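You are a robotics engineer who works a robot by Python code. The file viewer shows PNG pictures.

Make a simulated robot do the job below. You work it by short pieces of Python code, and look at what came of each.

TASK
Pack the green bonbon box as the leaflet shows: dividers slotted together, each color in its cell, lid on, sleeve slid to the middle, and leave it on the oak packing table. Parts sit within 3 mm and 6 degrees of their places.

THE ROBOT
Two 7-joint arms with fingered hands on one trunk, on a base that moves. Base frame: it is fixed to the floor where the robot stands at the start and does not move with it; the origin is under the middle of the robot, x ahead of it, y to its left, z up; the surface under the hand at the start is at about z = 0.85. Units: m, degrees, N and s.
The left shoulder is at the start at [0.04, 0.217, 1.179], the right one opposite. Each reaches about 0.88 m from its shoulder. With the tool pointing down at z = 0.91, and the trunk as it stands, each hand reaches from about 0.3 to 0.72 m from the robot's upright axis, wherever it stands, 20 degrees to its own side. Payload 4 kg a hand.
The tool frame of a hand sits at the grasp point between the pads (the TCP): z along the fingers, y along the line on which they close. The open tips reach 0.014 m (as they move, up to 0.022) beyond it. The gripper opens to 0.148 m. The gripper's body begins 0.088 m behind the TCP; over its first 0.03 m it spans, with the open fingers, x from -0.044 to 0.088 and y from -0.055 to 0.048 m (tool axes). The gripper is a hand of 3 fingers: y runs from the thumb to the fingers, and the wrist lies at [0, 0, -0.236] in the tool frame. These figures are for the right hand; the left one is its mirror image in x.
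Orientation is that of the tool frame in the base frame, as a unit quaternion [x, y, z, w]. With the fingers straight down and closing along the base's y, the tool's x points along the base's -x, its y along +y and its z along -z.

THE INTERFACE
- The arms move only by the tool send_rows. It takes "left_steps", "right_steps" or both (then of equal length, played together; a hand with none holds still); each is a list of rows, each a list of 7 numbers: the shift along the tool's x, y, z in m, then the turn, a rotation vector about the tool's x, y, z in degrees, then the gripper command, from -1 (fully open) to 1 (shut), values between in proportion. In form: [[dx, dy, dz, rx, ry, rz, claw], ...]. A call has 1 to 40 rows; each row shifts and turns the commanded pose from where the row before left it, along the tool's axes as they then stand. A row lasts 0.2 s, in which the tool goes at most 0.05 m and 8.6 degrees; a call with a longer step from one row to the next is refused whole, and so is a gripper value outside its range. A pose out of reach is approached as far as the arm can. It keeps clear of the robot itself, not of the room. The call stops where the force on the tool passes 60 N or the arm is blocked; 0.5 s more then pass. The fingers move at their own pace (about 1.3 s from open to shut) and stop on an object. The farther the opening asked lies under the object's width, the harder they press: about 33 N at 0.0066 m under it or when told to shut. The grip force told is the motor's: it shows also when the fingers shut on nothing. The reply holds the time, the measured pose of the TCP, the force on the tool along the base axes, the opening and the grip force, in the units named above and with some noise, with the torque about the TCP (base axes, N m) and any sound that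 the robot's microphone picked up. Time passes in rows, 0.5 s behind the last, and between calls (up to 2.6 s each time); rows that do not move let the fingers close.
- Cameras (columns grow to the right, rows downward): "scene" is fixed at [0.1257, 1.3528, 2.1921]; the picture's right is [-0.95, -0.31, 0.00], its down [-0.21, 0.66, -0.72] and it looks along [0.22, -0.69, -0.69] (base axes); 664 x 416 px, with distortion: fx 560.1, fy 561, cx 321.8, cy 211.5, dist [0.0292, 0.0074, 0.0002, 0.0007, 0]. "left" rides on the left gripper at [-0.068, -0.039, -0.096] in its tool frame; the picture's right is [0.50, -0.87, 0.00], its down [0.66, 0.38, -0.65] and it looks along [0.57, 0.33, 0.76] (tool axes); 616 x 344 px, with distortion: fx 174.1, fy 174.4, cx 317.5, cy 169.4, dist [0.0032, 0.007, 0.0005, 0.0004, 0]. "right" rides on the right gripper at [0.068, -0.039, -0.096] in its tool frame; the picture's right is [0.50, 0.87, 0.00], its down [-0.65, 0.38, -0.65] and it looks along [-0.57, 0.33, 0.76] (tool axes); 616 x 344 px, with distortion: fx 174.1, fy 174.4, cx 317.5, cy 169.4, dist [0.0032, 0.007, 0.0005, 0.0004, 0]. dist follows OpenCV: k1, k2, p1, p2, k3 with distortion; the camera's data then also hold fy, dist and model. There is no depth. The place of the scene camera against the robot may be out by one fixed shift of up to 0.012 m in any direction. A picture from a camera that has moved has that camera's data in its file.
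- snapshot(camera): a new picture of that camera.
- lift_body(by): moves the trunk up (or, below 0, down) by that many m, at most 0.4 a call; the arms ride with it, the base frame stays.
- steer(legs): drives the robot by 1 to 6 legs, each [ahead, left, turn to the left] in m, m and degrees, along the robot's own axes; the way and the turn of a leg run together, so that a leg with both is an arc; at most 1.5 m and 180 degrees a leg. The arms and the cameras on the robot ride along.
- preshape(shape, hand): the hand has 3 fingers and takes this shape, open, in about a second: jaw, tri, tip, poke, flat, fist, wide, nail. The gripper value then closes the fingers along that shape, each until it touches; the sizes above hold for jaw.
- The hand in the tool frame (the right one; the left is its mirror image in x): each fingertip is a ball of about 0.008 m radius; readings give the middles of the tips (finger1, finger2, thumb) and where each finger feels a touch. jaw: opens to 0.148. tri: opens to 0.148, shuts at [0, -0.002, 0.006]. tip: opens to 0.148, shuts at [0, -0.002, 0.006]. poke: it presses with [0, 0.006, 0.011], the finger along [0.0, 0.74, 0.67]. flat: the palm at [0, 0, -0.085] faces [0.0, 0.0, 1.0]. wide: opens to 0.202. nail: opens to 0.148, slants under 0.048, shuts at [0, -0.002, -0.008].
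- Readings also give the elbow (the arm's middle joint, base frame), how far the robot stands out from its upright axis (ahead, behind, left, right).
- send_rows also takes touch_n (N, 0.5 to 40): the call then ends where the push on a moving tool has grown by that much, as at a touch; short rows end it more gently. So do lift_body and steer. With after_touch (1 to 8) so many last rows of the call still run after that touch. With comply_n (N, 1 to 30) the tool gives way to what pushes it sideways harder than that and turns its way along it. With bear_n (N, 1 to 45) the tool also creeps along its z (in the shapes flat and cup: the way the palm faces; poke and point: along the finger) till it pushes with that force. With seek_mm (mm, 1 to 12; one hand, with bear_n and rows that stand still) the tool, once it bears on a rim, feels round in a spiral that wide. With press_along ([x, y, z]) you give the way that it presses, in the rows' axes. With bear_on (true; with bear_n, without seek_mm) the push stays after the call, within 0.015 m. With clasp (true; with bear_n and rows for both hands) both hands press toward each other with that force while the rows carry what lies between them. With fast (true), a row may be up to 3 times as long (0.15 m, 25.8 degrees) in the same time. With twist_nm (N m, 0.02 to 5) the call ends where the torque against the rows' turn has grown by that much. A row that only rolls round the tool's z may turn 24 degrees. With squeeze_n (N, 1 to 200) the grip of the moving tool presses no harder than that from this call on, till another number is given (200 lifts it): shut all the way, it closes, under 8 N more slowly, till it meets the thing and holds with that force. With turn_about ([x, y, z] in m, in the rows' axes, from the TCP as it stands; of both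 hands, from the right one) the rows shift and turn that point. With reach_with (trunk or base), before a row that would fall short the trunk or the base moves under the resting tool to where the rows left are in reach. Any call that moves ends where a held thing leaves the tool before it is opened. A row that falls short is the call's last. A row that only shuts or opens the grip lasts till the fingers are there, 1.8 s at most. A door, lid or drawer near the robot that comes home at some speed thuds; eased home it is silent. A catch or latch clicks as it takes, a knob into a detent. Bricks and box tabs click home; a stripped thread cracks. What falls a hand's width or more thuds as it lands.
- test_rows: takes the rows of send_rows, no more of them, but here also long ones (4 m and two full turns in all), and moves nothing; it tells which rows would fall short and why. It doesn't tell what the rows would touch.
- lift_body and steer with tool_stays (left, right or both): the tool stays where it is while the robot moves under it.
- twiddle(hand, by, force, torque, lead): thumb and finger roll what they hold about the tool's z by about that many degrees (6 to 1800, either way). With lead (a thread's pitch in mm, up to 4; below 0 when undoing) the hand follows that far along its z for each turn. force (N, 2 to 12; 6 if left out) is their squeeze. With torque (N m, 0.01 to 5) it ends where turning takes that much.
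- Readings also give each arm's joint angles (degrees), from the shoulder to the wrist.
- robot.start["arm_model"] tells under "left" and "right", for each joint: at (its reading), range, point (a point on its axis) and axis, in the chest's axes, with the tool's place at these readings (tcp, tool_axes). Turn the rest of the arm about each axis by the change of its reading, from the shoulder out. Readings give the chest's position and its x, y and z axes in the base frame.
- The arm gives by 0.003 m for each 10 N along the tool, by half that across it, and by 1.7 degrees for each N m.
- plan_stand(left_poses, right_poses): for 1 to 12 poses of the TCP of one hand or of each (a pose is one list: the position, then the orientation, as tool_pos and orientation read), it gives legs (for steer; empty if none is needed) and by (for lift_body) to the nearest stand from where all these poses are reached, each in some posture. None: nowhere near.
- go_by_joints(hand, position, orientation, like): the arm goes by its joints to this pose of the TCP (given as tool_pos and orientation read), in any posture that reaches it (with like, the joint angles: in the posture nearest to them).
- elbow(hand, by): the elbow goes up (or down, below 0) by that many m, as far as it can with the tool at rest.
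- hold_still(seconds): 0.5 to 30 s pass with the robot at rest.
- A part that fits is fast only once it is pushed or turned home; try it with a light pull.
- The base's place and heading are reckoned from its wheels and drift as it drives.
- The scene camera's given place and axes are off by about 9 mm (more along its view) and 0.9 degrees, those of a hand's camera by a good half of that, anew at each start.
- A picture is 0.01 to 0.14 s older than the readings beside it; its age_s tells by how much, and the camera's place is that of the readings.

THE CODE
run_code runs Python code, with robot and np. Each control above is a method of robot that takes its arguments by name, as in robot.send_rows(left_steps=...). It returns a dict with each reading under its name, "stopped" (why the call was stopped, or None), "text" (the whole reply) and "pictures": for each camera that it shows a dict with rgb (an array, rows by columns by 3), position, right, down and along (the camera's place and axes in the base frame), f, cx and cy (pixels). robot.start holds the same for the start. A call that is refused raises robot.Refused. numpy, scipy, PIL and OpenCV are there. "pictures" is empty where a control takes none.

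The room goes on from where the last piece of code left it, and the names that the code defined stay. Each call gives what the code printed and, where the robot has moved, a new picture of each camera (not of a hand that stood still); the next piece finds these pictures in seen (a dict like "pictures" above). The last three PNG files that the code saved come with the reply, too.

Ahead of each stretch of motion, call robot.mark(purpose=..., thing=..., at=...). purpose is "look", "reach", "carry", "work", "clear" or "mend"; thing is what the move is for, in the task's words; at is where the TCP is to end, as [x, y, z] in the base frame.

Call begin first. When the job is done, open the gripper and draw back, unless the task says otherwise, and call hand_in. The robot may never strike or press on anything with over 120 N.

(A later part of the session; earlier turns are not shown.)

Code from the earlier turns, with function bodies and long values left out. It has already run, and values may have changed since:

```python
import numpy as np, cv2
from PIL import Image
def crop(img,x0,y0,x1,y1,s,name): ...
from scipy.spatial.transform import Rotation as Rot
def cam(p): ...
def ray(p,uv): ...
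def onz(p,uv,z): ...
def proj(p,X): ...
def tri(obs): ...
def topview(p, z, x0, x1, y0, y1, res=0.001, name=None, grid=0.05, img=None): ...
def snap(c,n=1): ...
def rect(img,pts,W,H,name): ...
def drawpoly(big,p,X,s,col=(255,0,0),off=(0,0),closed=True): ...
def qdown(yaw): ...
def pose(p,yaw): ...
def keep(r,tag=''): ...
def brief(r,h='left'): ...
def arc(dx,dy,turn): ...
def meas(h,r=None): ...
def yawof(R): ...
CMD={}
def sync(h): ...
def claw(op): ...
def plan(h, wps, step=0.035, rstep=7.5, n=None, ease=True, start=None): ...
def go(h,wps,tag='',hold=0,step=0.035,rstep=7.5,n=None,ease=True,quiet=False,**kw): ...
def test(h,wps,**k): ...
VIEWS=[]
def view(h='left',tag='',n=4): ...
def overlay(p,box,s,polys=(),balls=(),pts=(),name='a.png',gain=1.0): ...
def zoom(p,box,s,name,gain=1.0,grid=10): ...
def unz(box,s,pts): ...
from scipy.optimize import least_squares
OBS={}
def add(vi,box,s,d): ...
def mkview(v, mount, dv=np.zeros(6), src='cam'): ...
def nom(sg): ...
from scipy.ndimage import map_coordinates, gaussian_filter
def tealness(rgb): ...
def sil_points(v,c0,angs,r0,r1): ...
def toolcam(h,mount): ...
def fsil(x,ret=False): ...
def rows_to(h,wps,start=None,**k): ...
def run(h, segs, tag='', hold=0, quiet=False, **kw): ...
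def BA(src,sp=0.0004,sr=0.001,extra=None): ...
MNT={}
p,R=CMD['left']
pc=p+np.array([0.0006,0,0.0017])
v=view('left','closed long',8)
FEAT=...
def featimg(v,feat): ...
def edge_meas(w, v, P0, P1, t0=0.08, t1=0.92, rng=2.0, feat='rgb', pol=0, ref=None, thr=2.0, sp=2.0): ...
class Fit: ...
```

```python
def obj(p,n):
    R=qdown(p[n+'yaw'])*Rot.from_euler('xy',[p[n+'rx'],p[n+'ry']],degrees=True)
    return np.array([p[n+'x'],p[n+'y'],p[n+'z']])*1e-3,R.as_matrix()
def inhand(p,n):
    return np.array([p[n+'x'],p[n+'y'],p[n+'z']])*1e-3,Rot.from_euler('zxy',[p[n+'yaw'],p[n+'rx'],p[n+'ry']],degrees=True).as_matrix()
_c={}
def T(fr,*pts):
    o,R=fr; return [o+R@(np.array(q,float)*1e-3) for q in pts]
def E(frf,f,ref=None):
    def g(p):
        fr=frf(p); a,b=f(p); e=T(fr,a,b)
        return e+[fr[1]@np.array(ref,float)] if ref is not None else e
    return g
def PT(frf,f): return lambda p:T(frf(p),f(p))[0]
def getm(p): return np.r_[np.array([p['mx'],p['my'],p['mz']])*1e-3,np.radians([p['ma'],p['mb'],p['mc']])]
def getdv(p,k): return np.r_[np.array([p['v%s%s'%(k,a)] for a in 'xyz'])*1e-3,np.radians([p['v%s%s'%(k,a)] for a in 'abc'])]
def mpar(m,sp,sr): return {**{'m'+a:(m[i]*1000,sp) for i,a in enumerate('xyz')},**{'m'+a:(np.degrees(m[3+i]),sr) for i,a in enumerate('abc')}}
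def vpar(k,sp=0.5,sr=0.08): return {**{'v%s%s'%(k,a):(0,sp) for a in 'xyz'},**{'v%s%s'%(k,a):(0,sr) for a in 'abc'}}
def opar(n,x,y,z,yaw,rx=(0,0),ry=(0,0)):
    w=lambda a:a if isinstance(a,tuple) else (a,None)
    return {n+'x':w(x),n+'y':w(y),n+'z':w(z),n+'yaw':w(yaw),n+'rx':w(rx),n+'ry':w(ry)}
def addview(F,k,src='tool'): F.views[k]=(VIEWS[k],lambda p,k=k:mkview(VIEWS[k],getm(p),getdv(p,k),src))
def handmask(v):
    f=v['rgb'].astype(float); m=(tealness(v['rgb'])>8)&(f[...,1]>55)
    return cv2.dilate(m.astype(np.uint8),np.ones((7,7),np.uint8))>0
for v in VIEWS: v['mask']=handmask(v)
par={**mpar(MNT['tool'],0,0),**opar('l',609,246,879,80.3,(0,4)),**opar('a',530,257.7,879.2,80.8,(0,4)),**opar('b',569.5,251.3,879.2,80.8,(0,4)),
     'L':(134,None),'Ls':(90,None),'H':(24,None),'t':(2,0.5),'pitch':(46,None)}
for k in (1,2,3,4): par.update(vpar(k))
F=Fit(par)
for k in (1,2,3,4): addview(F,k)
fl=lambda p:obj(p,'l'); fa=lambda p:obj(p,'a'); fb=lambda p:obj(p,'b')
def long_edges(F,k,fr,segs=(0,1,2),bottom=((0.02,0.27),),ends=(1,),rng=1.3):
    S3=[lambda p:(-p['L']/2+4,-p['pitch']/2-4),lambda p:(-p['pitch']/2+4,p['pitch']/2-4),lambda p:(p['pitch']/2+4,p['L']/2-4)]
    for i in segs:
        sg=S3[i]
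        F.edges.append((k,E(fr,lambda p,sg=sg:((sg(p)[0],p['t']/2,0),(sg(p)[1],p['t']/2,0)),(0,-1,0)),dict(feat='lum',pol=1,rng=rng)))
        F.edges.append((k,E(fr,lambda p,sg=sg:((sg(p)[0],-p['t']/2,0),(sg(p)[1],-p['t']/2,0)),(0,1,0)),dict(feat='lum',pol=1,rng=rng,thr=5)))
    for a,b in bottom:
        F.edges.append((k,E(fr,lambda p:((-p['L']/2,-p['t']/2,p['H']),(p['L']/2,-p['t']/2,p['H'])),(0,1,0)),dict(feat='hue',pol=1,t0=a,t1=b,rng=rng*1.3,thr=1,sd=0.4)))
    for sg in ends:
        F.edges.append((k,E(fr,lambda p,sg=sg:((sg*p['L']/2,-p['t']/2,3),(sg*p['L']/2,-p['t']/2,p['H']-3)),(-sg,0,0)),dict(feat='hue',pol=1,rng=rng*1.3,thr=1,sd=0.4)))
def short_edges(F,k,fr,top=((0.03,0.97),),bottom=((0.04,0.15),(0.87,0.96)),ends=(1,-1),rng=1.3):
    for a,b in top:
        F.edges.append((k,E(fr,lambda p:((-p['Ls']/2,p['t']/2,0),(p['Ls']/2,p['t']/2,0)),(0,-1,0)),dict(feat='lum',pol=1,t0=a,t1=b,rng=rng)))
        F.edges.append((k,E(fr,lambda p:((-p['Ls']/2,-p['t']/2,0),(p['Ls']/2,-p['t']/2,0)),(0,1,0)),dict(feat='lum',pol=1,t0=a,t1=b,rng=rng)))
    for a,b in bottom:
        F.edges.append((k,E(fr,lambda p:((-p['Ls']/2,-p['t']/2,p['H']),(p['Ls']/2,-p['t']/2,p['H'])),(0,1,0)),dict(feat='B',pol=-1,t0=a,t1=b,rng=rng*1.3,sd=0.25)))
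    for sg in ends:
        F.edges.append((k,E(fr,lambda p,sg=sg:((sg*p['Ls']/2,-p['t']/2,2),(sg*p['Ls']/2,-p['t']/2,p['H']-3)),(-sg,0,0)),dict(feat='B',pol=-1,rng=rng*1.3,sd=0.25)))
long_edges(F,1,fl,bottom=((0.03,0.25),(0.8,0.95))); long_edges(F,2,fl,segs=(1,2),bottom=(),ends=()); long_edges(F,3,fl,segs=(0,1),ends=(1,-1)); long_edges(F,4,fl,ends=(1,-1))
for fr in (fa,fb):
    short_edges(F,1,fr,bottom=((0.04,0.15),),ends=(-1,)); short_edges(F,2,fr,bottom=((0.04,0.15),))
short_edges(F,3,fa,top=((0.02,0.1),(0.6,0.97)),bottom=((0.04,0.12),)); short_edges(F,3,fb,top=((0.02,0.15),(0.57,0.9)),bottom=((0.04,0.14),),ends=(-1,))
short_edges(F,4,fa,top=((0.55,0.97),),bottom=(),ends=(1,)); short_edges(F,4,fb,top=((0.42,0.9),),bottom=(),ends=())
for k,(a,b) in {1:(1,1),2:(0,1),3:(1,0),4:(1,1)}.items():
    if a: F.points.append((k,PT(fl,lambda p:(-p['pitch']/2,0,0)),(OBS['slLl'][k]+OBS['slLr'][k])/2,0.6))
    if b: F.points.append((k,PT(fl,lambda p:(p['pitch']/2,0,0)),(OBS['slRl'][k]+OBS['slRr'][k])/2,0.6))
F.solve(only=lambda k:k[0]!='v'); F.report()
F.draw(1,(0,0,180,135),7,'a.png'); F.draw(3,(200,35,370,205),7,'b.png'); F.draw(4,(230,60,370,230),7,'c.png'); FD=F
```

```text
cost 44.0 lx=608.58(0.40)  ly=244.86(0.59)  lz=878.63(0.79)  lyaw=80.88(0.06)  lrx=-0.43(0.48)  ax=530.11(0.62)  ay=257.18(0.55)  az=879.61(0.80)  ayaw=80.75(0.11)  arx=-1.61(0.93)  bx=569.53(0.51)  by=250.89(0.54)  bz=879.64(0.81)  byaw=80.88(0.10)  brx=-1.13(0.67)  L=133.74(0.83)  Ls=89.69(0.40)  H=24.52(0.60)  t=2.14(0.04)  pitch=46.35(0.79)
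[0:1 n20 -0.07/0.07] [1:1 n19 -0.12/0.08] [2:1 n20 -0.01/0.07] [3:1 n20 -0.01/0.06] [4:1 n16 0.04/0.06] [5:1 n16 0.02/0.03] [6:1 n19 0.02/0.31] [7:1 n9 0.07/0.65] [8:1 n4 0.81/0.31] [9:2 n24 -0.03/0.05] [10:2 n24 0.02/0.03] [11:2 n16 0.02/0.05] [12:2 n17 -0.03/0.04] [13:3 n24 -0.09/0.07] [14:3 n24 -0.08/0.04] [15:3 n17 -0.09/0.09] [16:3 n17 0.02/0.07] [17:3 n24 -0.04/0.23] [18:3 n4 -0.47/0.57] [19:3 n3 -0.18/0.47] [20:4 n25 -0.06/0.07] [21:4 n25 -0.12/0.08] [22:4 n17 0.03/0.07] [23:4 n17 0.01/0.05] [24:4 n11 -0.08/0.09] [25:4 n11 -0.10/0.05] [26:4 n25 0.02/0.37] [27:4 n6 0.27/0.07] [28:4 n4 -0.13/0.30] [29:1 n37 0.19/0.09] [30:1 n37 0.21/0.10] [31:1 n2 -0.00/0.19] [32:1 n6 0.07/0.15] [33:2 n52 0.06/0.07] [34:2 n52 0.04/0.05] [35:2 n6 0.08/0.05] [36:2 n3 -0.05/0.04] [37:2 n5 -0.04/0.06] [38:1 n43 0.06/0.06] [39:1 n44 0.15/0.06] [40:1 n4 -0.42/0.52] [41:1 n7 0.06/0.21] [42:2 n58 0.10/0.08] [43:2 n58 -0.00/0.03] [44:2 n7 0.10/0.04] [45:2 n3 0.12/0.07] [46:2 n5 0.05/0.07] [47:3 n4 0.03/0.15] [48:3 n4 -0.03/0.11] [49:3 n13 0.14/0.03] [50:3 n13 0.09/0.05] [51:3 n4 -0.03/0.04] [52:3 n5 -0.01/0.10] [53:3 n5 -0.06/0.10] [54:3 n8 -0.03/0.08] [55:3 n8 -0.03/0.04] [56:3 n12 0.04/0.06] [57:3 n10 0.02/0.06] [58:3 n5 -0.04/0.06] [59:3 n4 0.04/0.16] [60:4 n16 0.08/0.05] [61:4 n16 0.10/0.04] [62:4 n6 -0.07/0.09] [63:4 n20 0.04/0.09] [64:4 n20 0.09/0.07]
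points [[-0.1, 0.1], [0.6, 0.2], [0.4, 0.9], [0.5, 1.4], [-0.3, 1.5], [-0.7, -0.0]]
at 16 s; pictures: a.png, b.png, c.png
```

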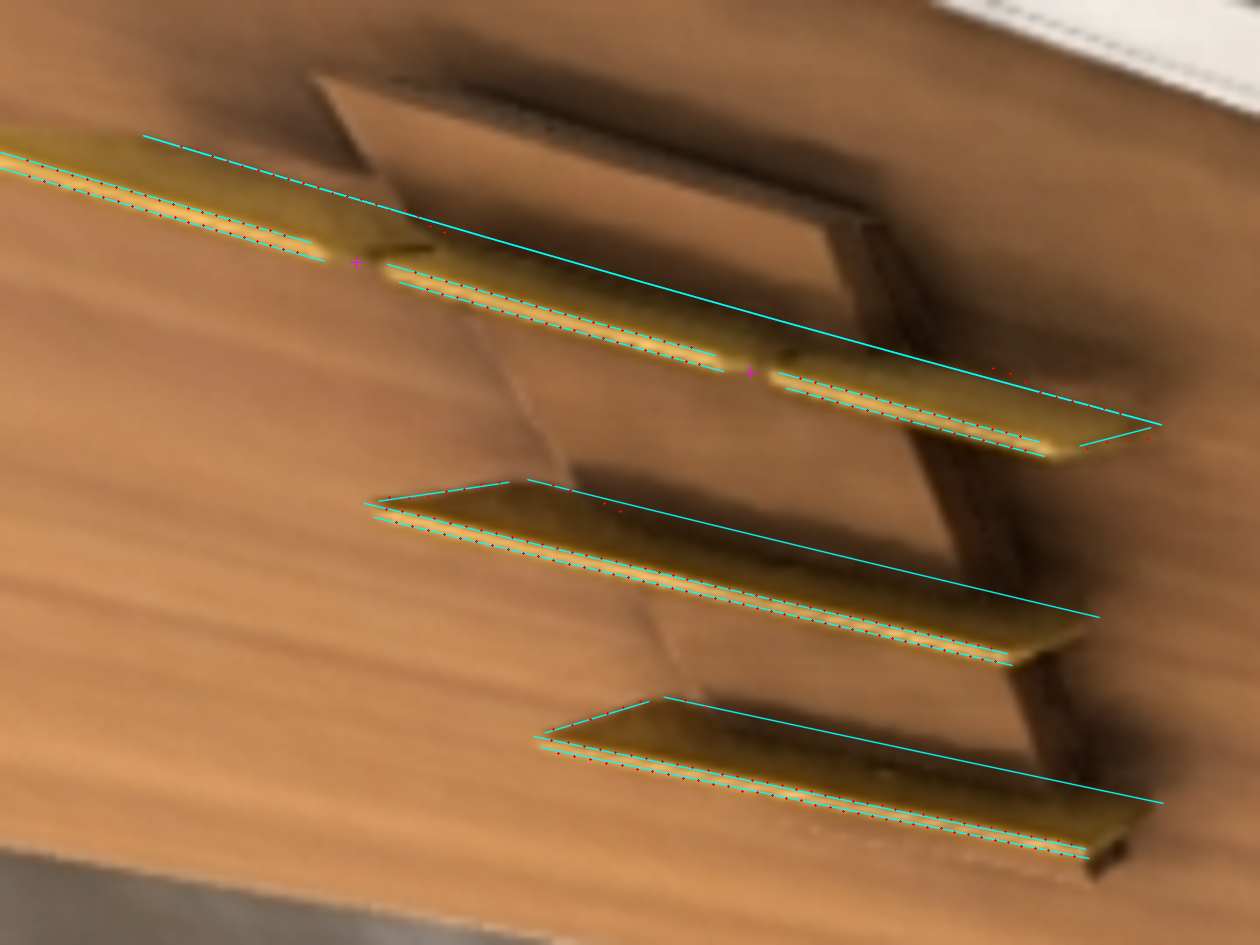

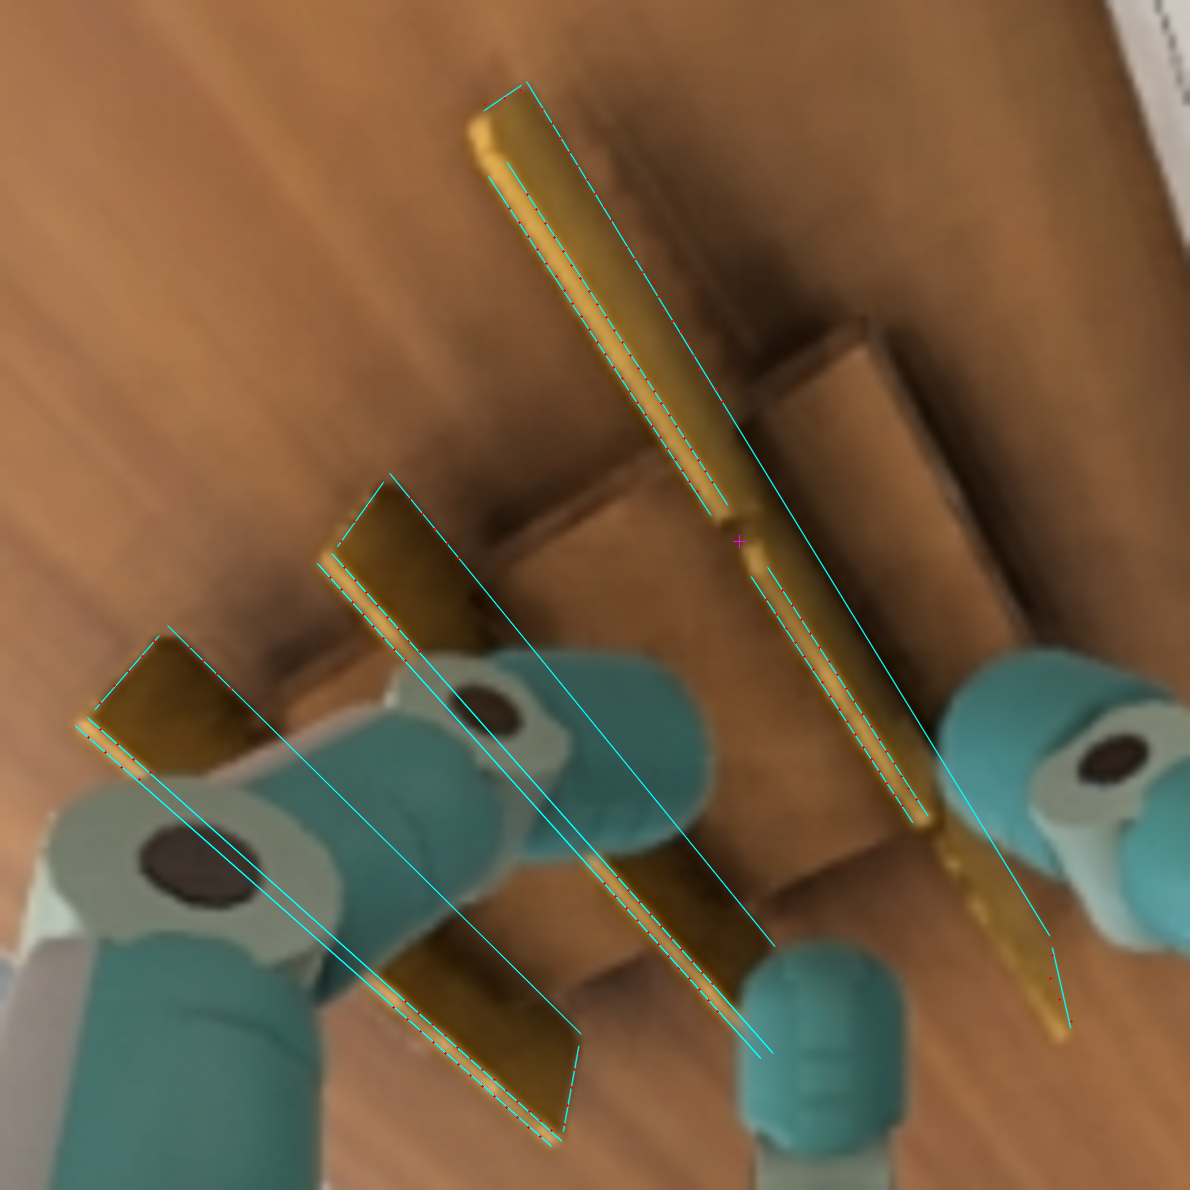

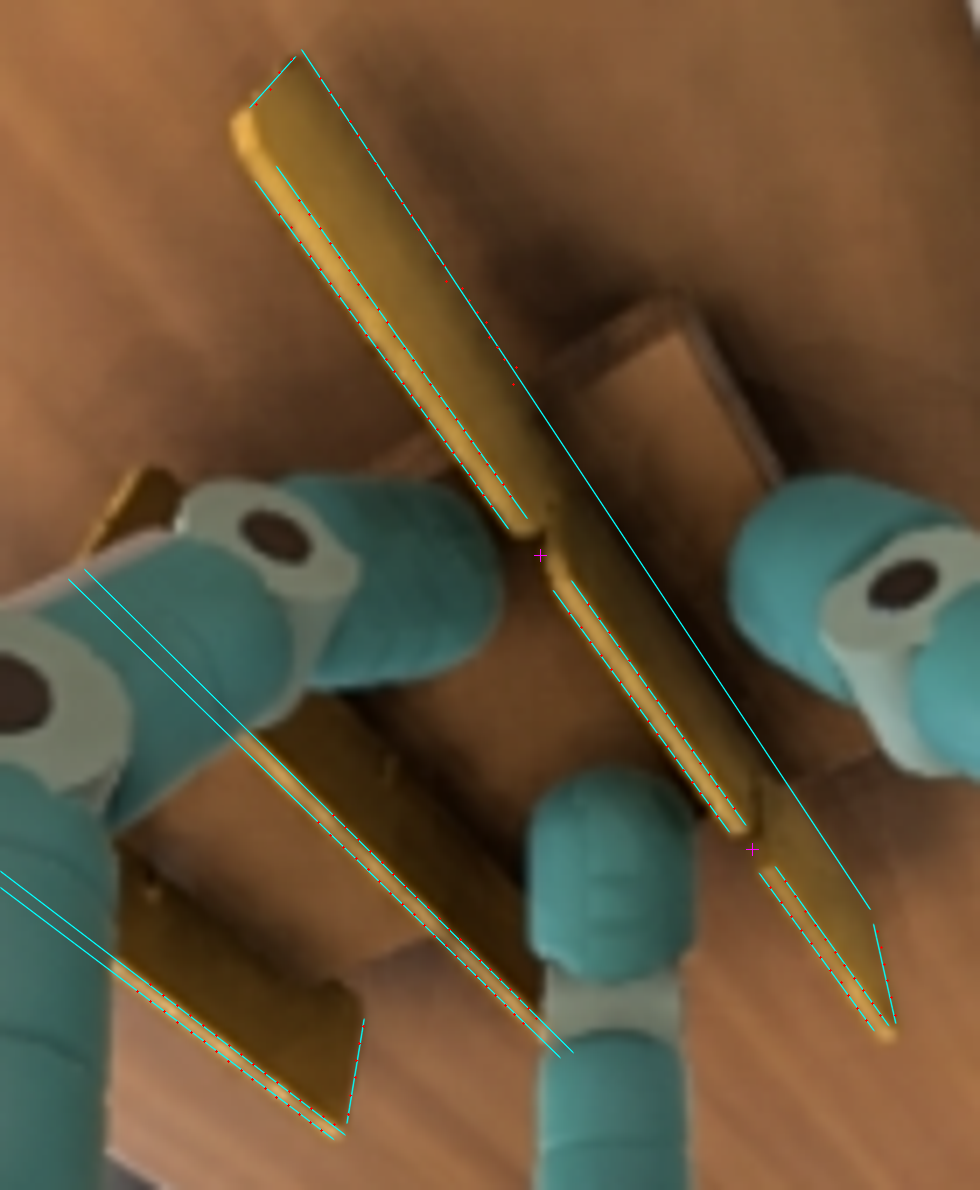

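```python
def fit_long_inhand(k,init=None,name='a.png',H=24.3,L=134.5):
    VIEWS[k]['mask']=handmask(VIEWS[k])
    i=init or dict(x=1,y=-3.5,z=-1.5,yaw=0,rx=0,ry=0)
    par={**opar('h',i['x'],i['y'],i['z'],i['yaw'],(i['rx'],None),(i['ry'],None)),'L':(L,0.3),'H':(H,0.2),'t':(2.1,0),'pitch':(46,0)}
    F=Fit(par); tc=toolcam('left',MNT['tool']); F.views[k]=(VIEWS[k],lambda p:dict(tc))
    fh=lambda p:inhand(p,'h')
    long_edges(F,k,fh,segs=(0,2),ends=(1,-1),bottom=((0.02,0.3),(0.85,0.97)))
    F.solve(); F.report(); F.draw(k,(240,55,380,225),7,name); return F
F5=fit_long_inhand(5)
robot.mark(purpose='carry',thing='long divider',at=[0.55,-0.32,0.877])
p,R=CMD['left']
r=run('left',[([(p+[0,0,0.012],R,None)],dict(step=0.006,ease=False)),([(p+[0,0,0.045],R,None)],dict(step=0.018,ease=False))],'lift long',hold=0)
v=view('left','lifted long',8)
F6=fit_long_inhand(6,name='b.png')
```

```text
cost 6.1 hx=3.66(0.26)  hy=-2.05(0.68)  hz=0.89(1.85)  hyaw=-0.75(0.42)  hrx=0.45(0.65)  hry=-0.16(1.16)  L=134.51(0.30)  H=24.30(0.20)
[0:5 n25 -0.08/0.05] [1:5 n25 -0.06/0.10] [2:5 n11 -0.02/0.32] [3:5 n9 -0.01/0.15] [4:5 n28 -0.07/0.42] [5:5 n4 -0.03/0.31] [6:5 n5 0.15/0.15] [7:5 n4 0.02/0.18]
lift long rows 5 stopped None pos [0.6048 0.2475 0.9252] yaw 80.34 err mm [-1.1  0.   0.8] eang [-0.01 -0.16 -0.  ]
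   F [-0.1, -0.1, 0.6] M [0.02, -0.01, -0.01] open 0.0139 grip 12.7 J [83.5, 100.9, -87.8, 107.6, -122.5, 103.5, -11.6]
   tips [[-0.0063, 0.0044, 0.002], [0.0064, 0.0038, 0.0011], [0.0003, -0.01, 0.0024]]
   extra left_touch [None, None, [0.0, -0.0047, 0.003]]
cost 22.4 hx=3.40(0.52)  hy=-0.82(1.03)  hz=3.95(2.84)  hyaw=-0.78(0.74)  hrx=1.10(0.91)  hry=1.93(2.05)  L=134.52(0.30)  H=24.29(0.20)
[0:6 n24 -0.15/0.05] [1:6 n22 -0.19/0.24] [2:6 n11 -0.00/0.60] [3:6 n7 0.13/0.44] [4:6 n27 0.49/0.60] [5:6 n4 -0.72/0.38] [6:6 n5 0.46/0.58] [7:6 n2 0.05/0.30]
at 18 s; pictures: scene, left, a.png, b.png
```

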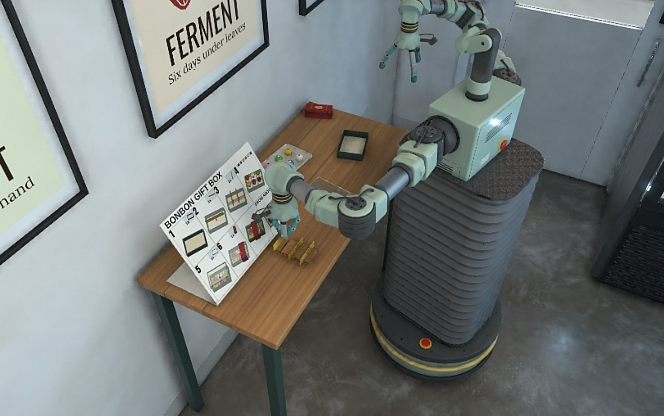

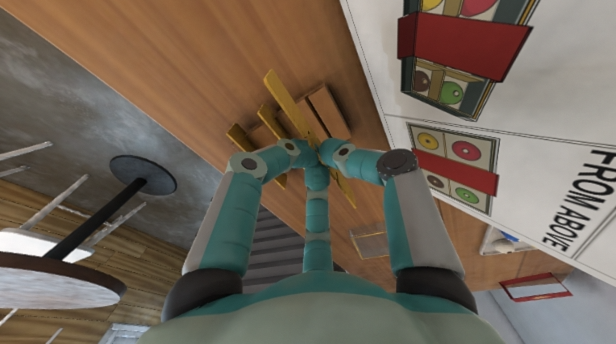

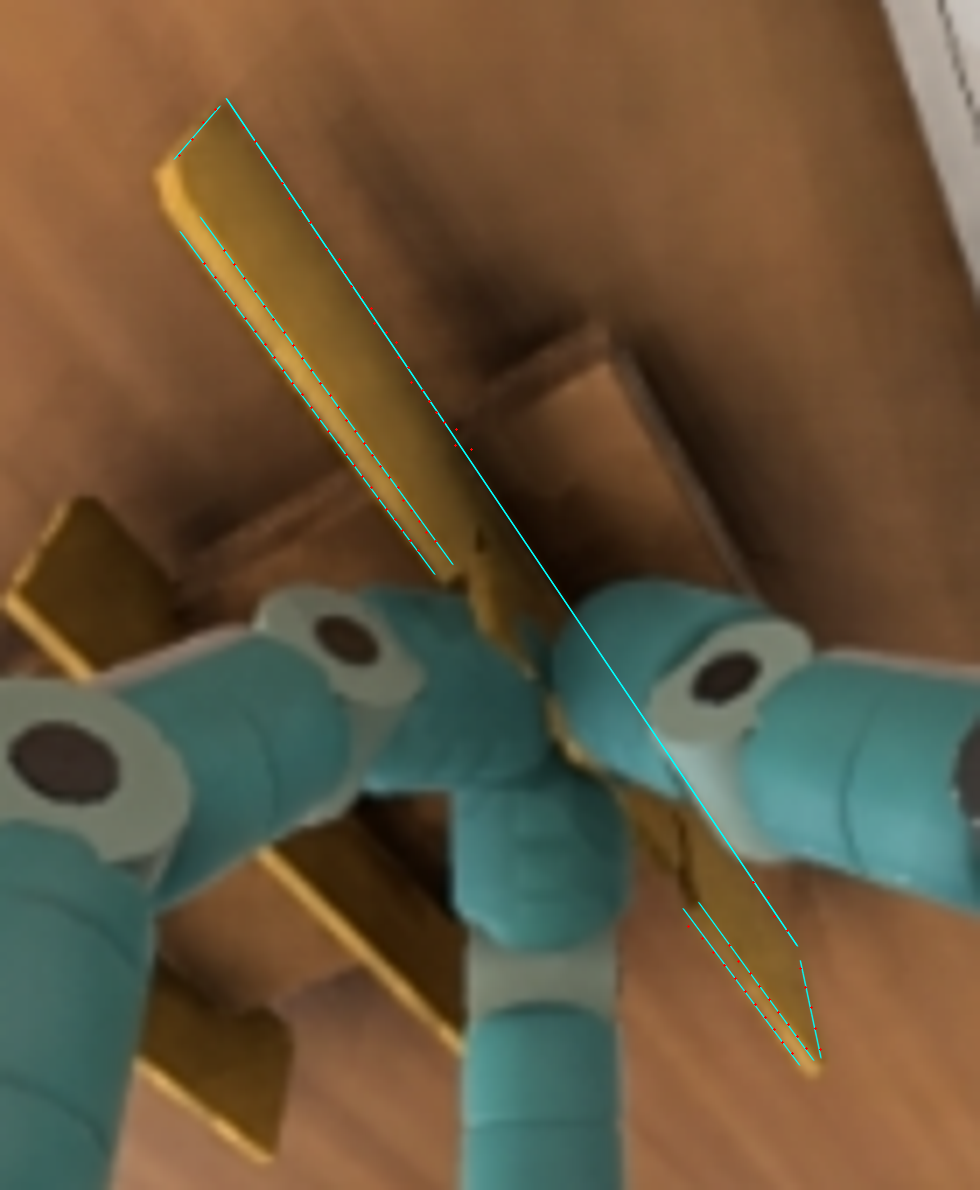

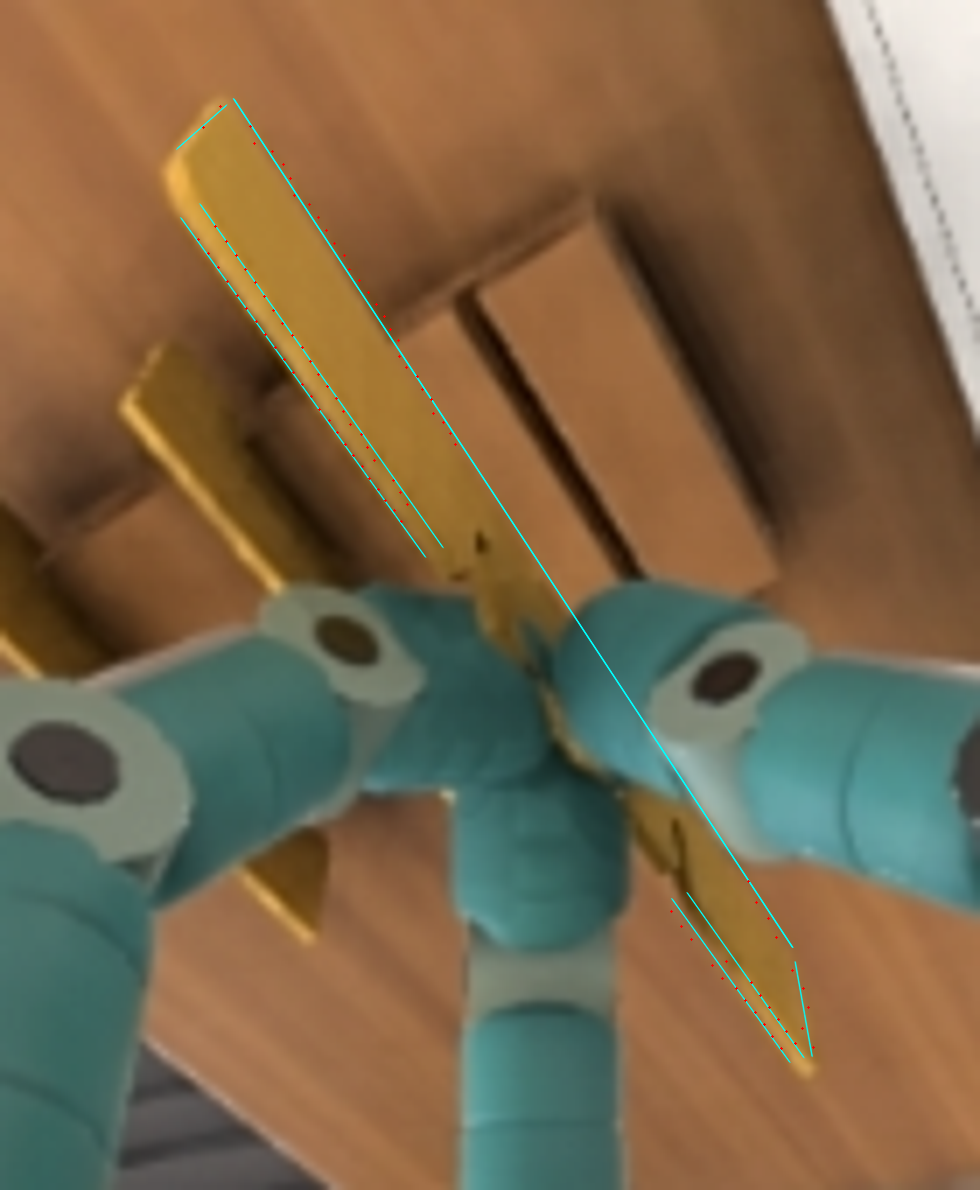

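```python
Rb=qdown(95.5)
print(test('left',[([0.56,-0.20,0.945],qdown(92),None),([0.54,-0.32,0.92],Rb,None),([0.54,-0.32,0.875],Rb,None)]))
r=go('left',[([0.585,0.12,0.945],qdown(84),None),([0.555,-0.21,0.945],qdown(93),None)],'carry long',hold=2)
v=view('left','near box',8)
zoom(v,(200,40,480,300),4,'a.png',1.3,20)
```

```text
every row is in reach
left fingertips at the last pose, as now bent (base frame): [[0.534, -0.314, 0.875], [0.536, -0.326, 0.875], [0.549, -0.318, 0.874]]
carry long rows 17 stopped None pos [ 0.553  -0.2104  0.9472] yaw 92.92 err mm [-2.  -0.4  2.2] eang [-0.4  -0.25 -0.08]
   F [0.2, 0.9, 0.4] M [0.0, 0.01, 0.01] open 0.0136 grip 12.2 J [84.5, 36.8, -82.0, 120.3, -131.8, 118.1, 70.0]
   tips [[-0.0063, 0.0044, 0.002], [0.0064, 0.0038, 0.0011], [0.0003, -0.01, 0.0024]]
   extra left_mean force [0.01, -0.16, -0.27]
   extra left_touch [None, None, [0.0006, -0.0038, 0.0022]]
   extra right_mean force [-0.44, 0.09, -0.12]
   extra left joints allow a turn about the tool's z of [260.0, -130.0]
at 22 s; pictures: scene, left, a.png
```

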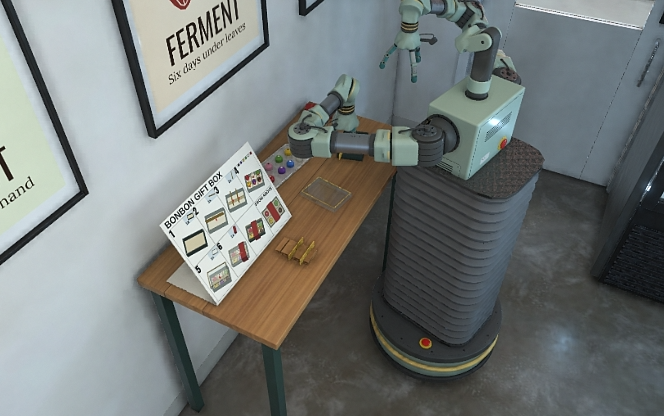

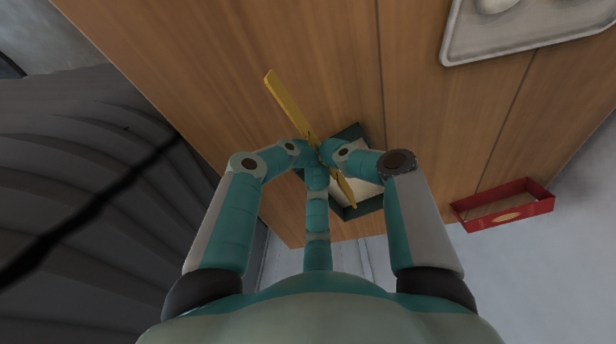

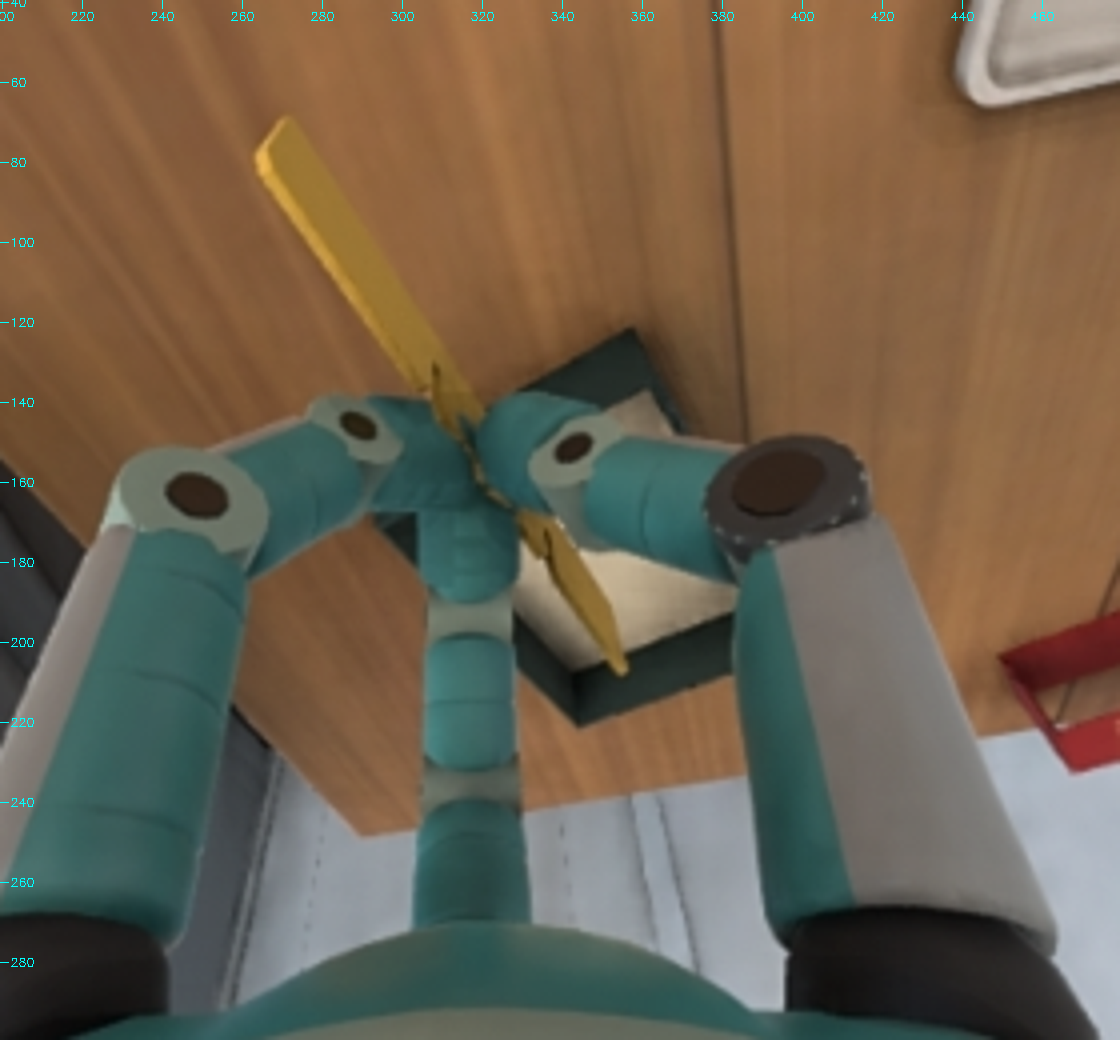

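```python
def sample(v,pts):
    F_=featimg(v,'rgb'); return np.stack([map_coordinates(f,[pts[:,1],pts[:,0]],order=1,mode='nearest') for f in F_],1)
_em=edge_meas
def edge_meas2(w,v,P0,P1,chk=None,vis=None,d1=1.6,d2=2.2,**o):
    M=_em(w,v,P0,P1,**o)
    if len(M) and chk is not None:
        a=sample(v,M[:,1:3]+d1*M[:,3:5]); b=sample(v,M[:,1:3]-d2*M[:,3:5]); M=M[chk(a,b)]
    if len(M) and vis is not None:
        M=M[vis(np.array(P0)+np.outer(M[:,0],np.array(P1)-np.array(P0)))]
    return M
edge_meas=edge_meas2
def isbox(a): return (a.max(1)<85)&(a[:,1]>=a[:,0]-3)&(a[:,1]-a[:,0]<28)
def iswarm(b): return (b[:,0]>b[:,2]+6)&(b[:,0]>35)&((b[:,1]-b[:,2])/(b[:,0]+10)<0.36)
chkbox=lambda a,b:isbox(a)&iswarm(b)
def box_edges(F,k,n='B',rng=1.5,floor=True,bottom=True,sdf=0.2):
    fr=lambda p:obj(p,n); p=F.p; w=F.views[k][1](p); o,R=fr(p); c=R.T@(cam(w)[0]-o)*1000
    def through(X):
        Y=(X-o)@R*1000; t=(0-Y[:,2])/(c[2]-Y[:,2]); Q=Y+(c-Y)*t[:,None]
        return (np.abs(Q[:,0])<p['Lb']/2-p['tw']-1.5)&(np.abs(Q[:,1])<p['Wb']/2-p['tw']-1.5)
    def hitsfloor(X):
        Y=(X-o)@R*1000; t=(p['D']-Y[:,2])/(Y[:,2]-c[2]); Q=Y+(Y-c)*t[:,None]
        return (np.abs(Q[:,0])<p['Lb']/2-p['tw']-3)&(np.abs(Q[:,1])<p['Wb']/2-p['tw']-3)
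    for ax in (0,1):
        for sg in (1,-1):
            def seg(p,inner,z,ax=ax,sg=sg):
                a=p['Lb']/2-inner*p['tw']; b=p['Wb']/2-inner*p['tw']
                return ((sg*a,-b,z),(sg*a,b,z)) if ax==0 else ((-a,sg*b,z),(a,sg*b,z))
            nrm=np.zeros(3); nrm[ax]=sg; half=(p['Lb'] if ax==0 else p['Wb'])/2
            facing=c[ax]*sg-half
            base=dict(feat='lum',pol=-1,rng=rng,chk=chkbox,t0=0.03,t1=0.97)
            if facing<0: F.edges.append((k,E(fr,lambda p,seg=seg:seg(p,0,0),-nrm),dict(base)))
            elif facing>8 and bottom: F.edges.append((k,E(fr,lambda p,seg=seg:seg(p,0,p['Hb']),(0,0,-1)),dict(base,sd=0.25)))
            if facing>-p['tw']: F.edges.append((k,E(fr,lambda p,seg=seg:seg(p,1,0),nrm),dict(base,vis=hitsfloor)))
            elif facing<-12 and floor: F.edges.append((k,E(fr,lambda p,seg=seg:seg(p,1,p['D']),(0,0,-1)),dict(base,vis=through,sd=sdf)))
    for sx in (1,-1):
        for sy in (1,-1):
            fx=c[0]*sx>p['Lb']/2; fy=c[1]*sy>p['Wb']/2
            if fx!=fy: F.edges.append((k,E(fr,lambda p,sx=sx,sy=sy:((sx*p['Lb']/2,sy*p['Wb']/2,0),(sx*p['Lb']/2,sy*p['Wb']/2,p['Hb'])),(-sx,-sy,0)),dict(feat='lum',pol=-1,rng=rng,chk=chkbox,t0=0.15,t1=0.85)))
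for v in VIEWS: v['mask']=None
par={**mpar(MNT['tool'],0,0),**opar('B',548,-322,880,95.5),'Lb':(141,None),'Wb':(95,None),'Hb':(30,3),'tw':(2,0.5),'D':(27,3)}
ks=(0,1,7)
for k in ks: par.update(vpar(k))
F=Fit(par)
for k in ks: addview(F,k); box_edges(F,k,rng=2)
F.solve(scales=(3,2,1,1),only=lambda k:k[0]!='v'); F.report(); FB=F
F.draw(0,(310,0,450,85),8,'a.png'); F.draw(1,(435,75,605,170),7,'b.png'); F.draw(7,(280,110,400,230),8,'c.png')
```

```text
cost 61.5 Bx=551.59(0.70)  By=-321.23(1.11)  Bz=882.16(1.12)  Byaw=96.44(0.12)  Lb=141.88(0.74)  Wb=97.22(0.47)  Hb=31.76(0.46)  tw=2.11(0.21)  D=27.25(0.30)
[2:0 n29 0.03/0.70] [4:0 n37 -0.07/0.30] [5:0 n37 -0.19/0.48] [6:0 n3 0.32/0.18] [9:0 n2 0.12/0.03] [10:1 n41 0.04/0.09] [11:1 n28 0.05/0.05] [12:1 n20 0.01/0.08] [13:1 n18 -0.00/0.07] [14:1 n20 -0.01/0.17] [15:1 n15 -0.10/0.36] [16:1 n41 0.24/0.35] [17:1 n37 0.08/0.14] [18:1 n10 -0.02/0.10] [20:7 n20 0.03/0.13] [21:7 n19 0.01/0.24] [22:7 n17 -0.15/0.46] [23:7 n12 0.12/0.74] [24:7 n16 -0.06/0.15] [25:7 n12 -0.04/0.13] [26:7 n7 -0.03/0.77] [28:7 n5 -0.05/0.93] [29:7 n1 0.22/0.00]
at 22 s; pictures: a.png, b.png, c.png
```

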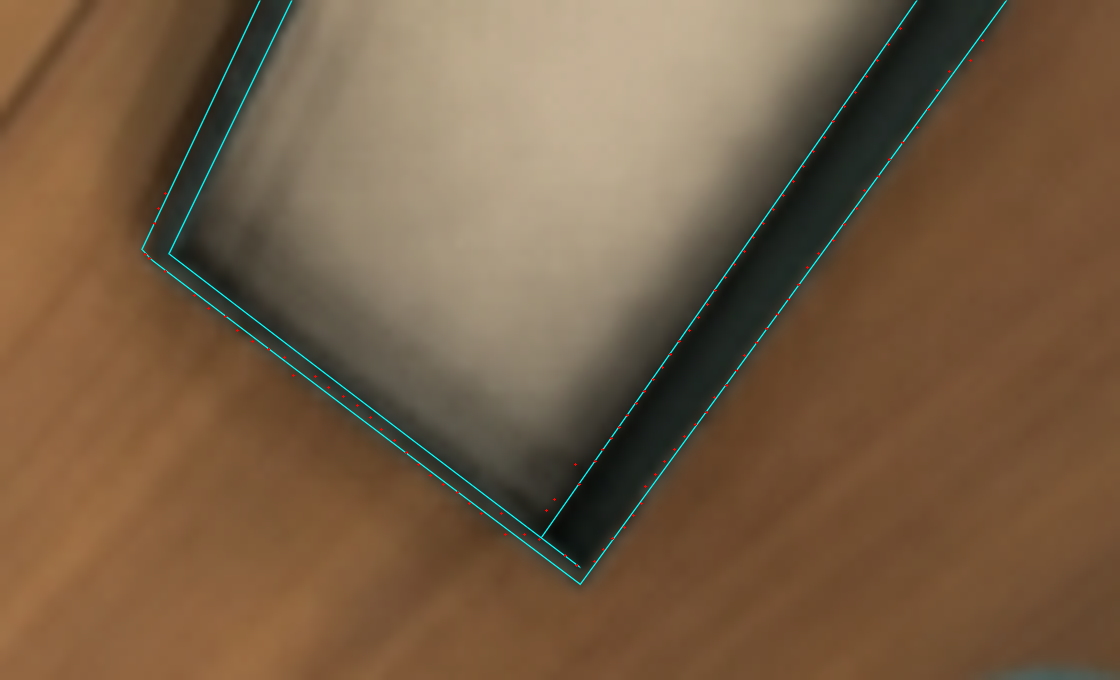

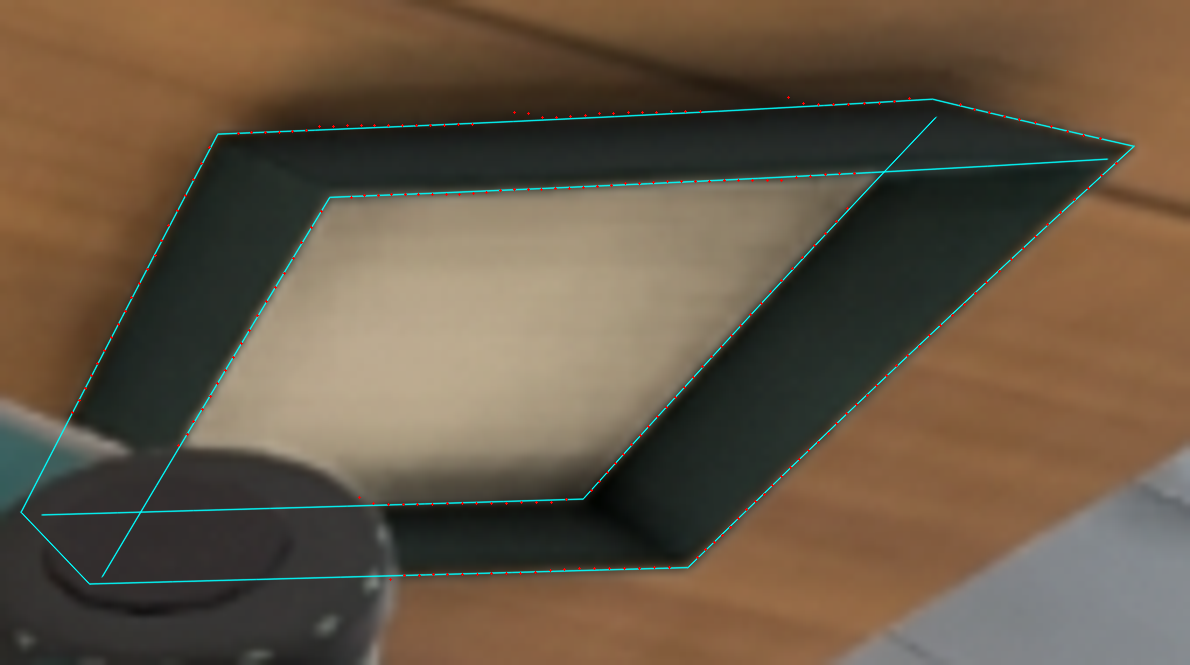

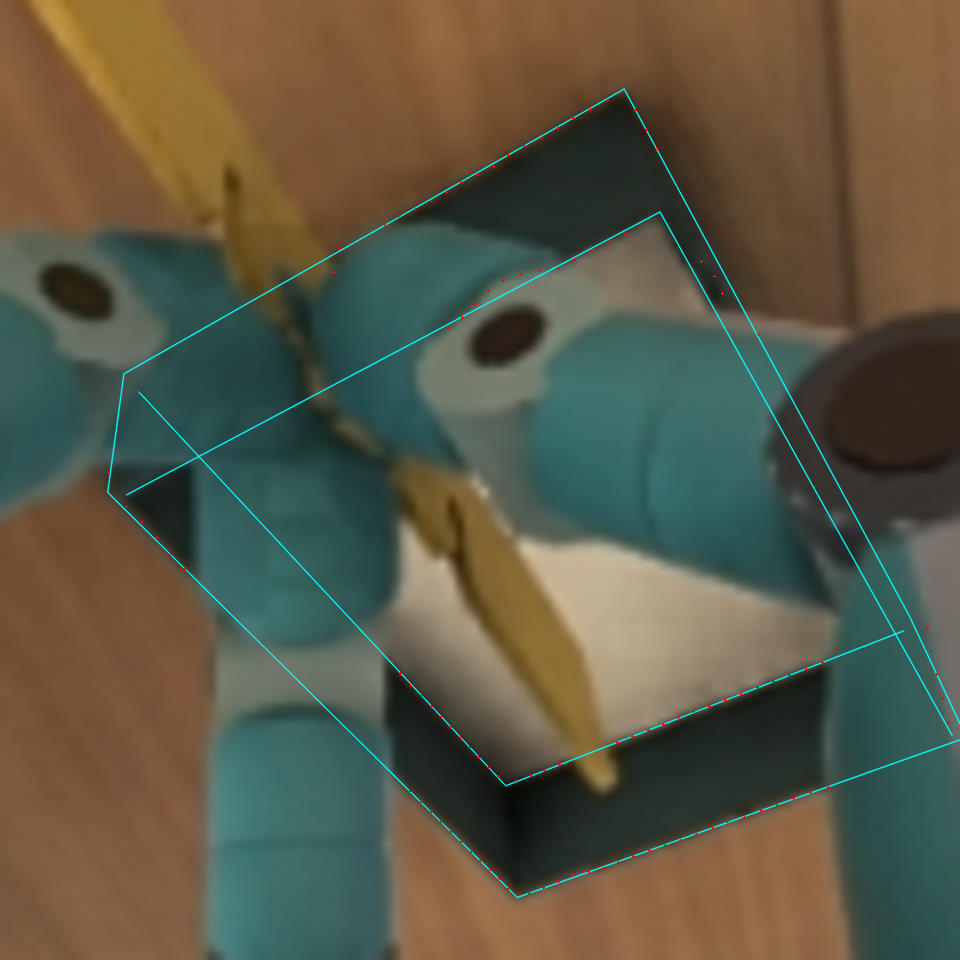

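```python
Rb=qdown(95.7)
r=go('left',[([0.5505,-0.305,0.932],Rb,None),([0.5495,-0.318,0.914],Rb,None)],'above box',hold=2,step=0.025)
v=view('left','above box',8)
for v in VIEWS[-3:]:
    p,R=v['tool']; c,Rm,K,d=cam(v); print(v['tag'],(R.inv().apply(c-p)*1000).round(1), (v['cmd'][1].inv().apply(c-v['cmd'][0])*1000).round(1))
zoom(v,(200,30,440,250),5,'a.png',1.4,20)
```

```text
above box rows 8 stopped None pos [ 0.5492 -0.3191  0.9147] yaw 95.59 err mm [-0.3 -1.1  0.7] eang [-0.22 -0.42 -0.11]
   F [-0.8, 0.3, 0.3] M [0.0, -0.01, -0.01] open 0.0136 grip 12.0 J [82.1, 19.7, -84.6, 103.9, -135.8, 115.7, 74.3]
   tips [[-0.0063, 0.0044, 0.002], [0.0064, 0.0038, 0.0011], [0.0003, -0.01, 0.0024]]
   extra left_mean force [0.13, -0.6, -0.41]
   extra left_touch [None, None, [-0.0003, -0.0041, 0.0035]]
   extra right_mean force [-0.19, -0.2, 0.07]
   extra left joints allow a turn about the tool's z of [260.0, -120.0]
lifted long [-67.1 -37.6 -94.9] [-66.9 -36.2 -95.8]
near box [-68.8 -37.5 -95.1] [-69.2 -35.2 -97. ]
above box [-68.  -36.8 -95.2] [-67.3 -35.9 -95.8]
at 23 s; pictures: scene, left, a.png
```

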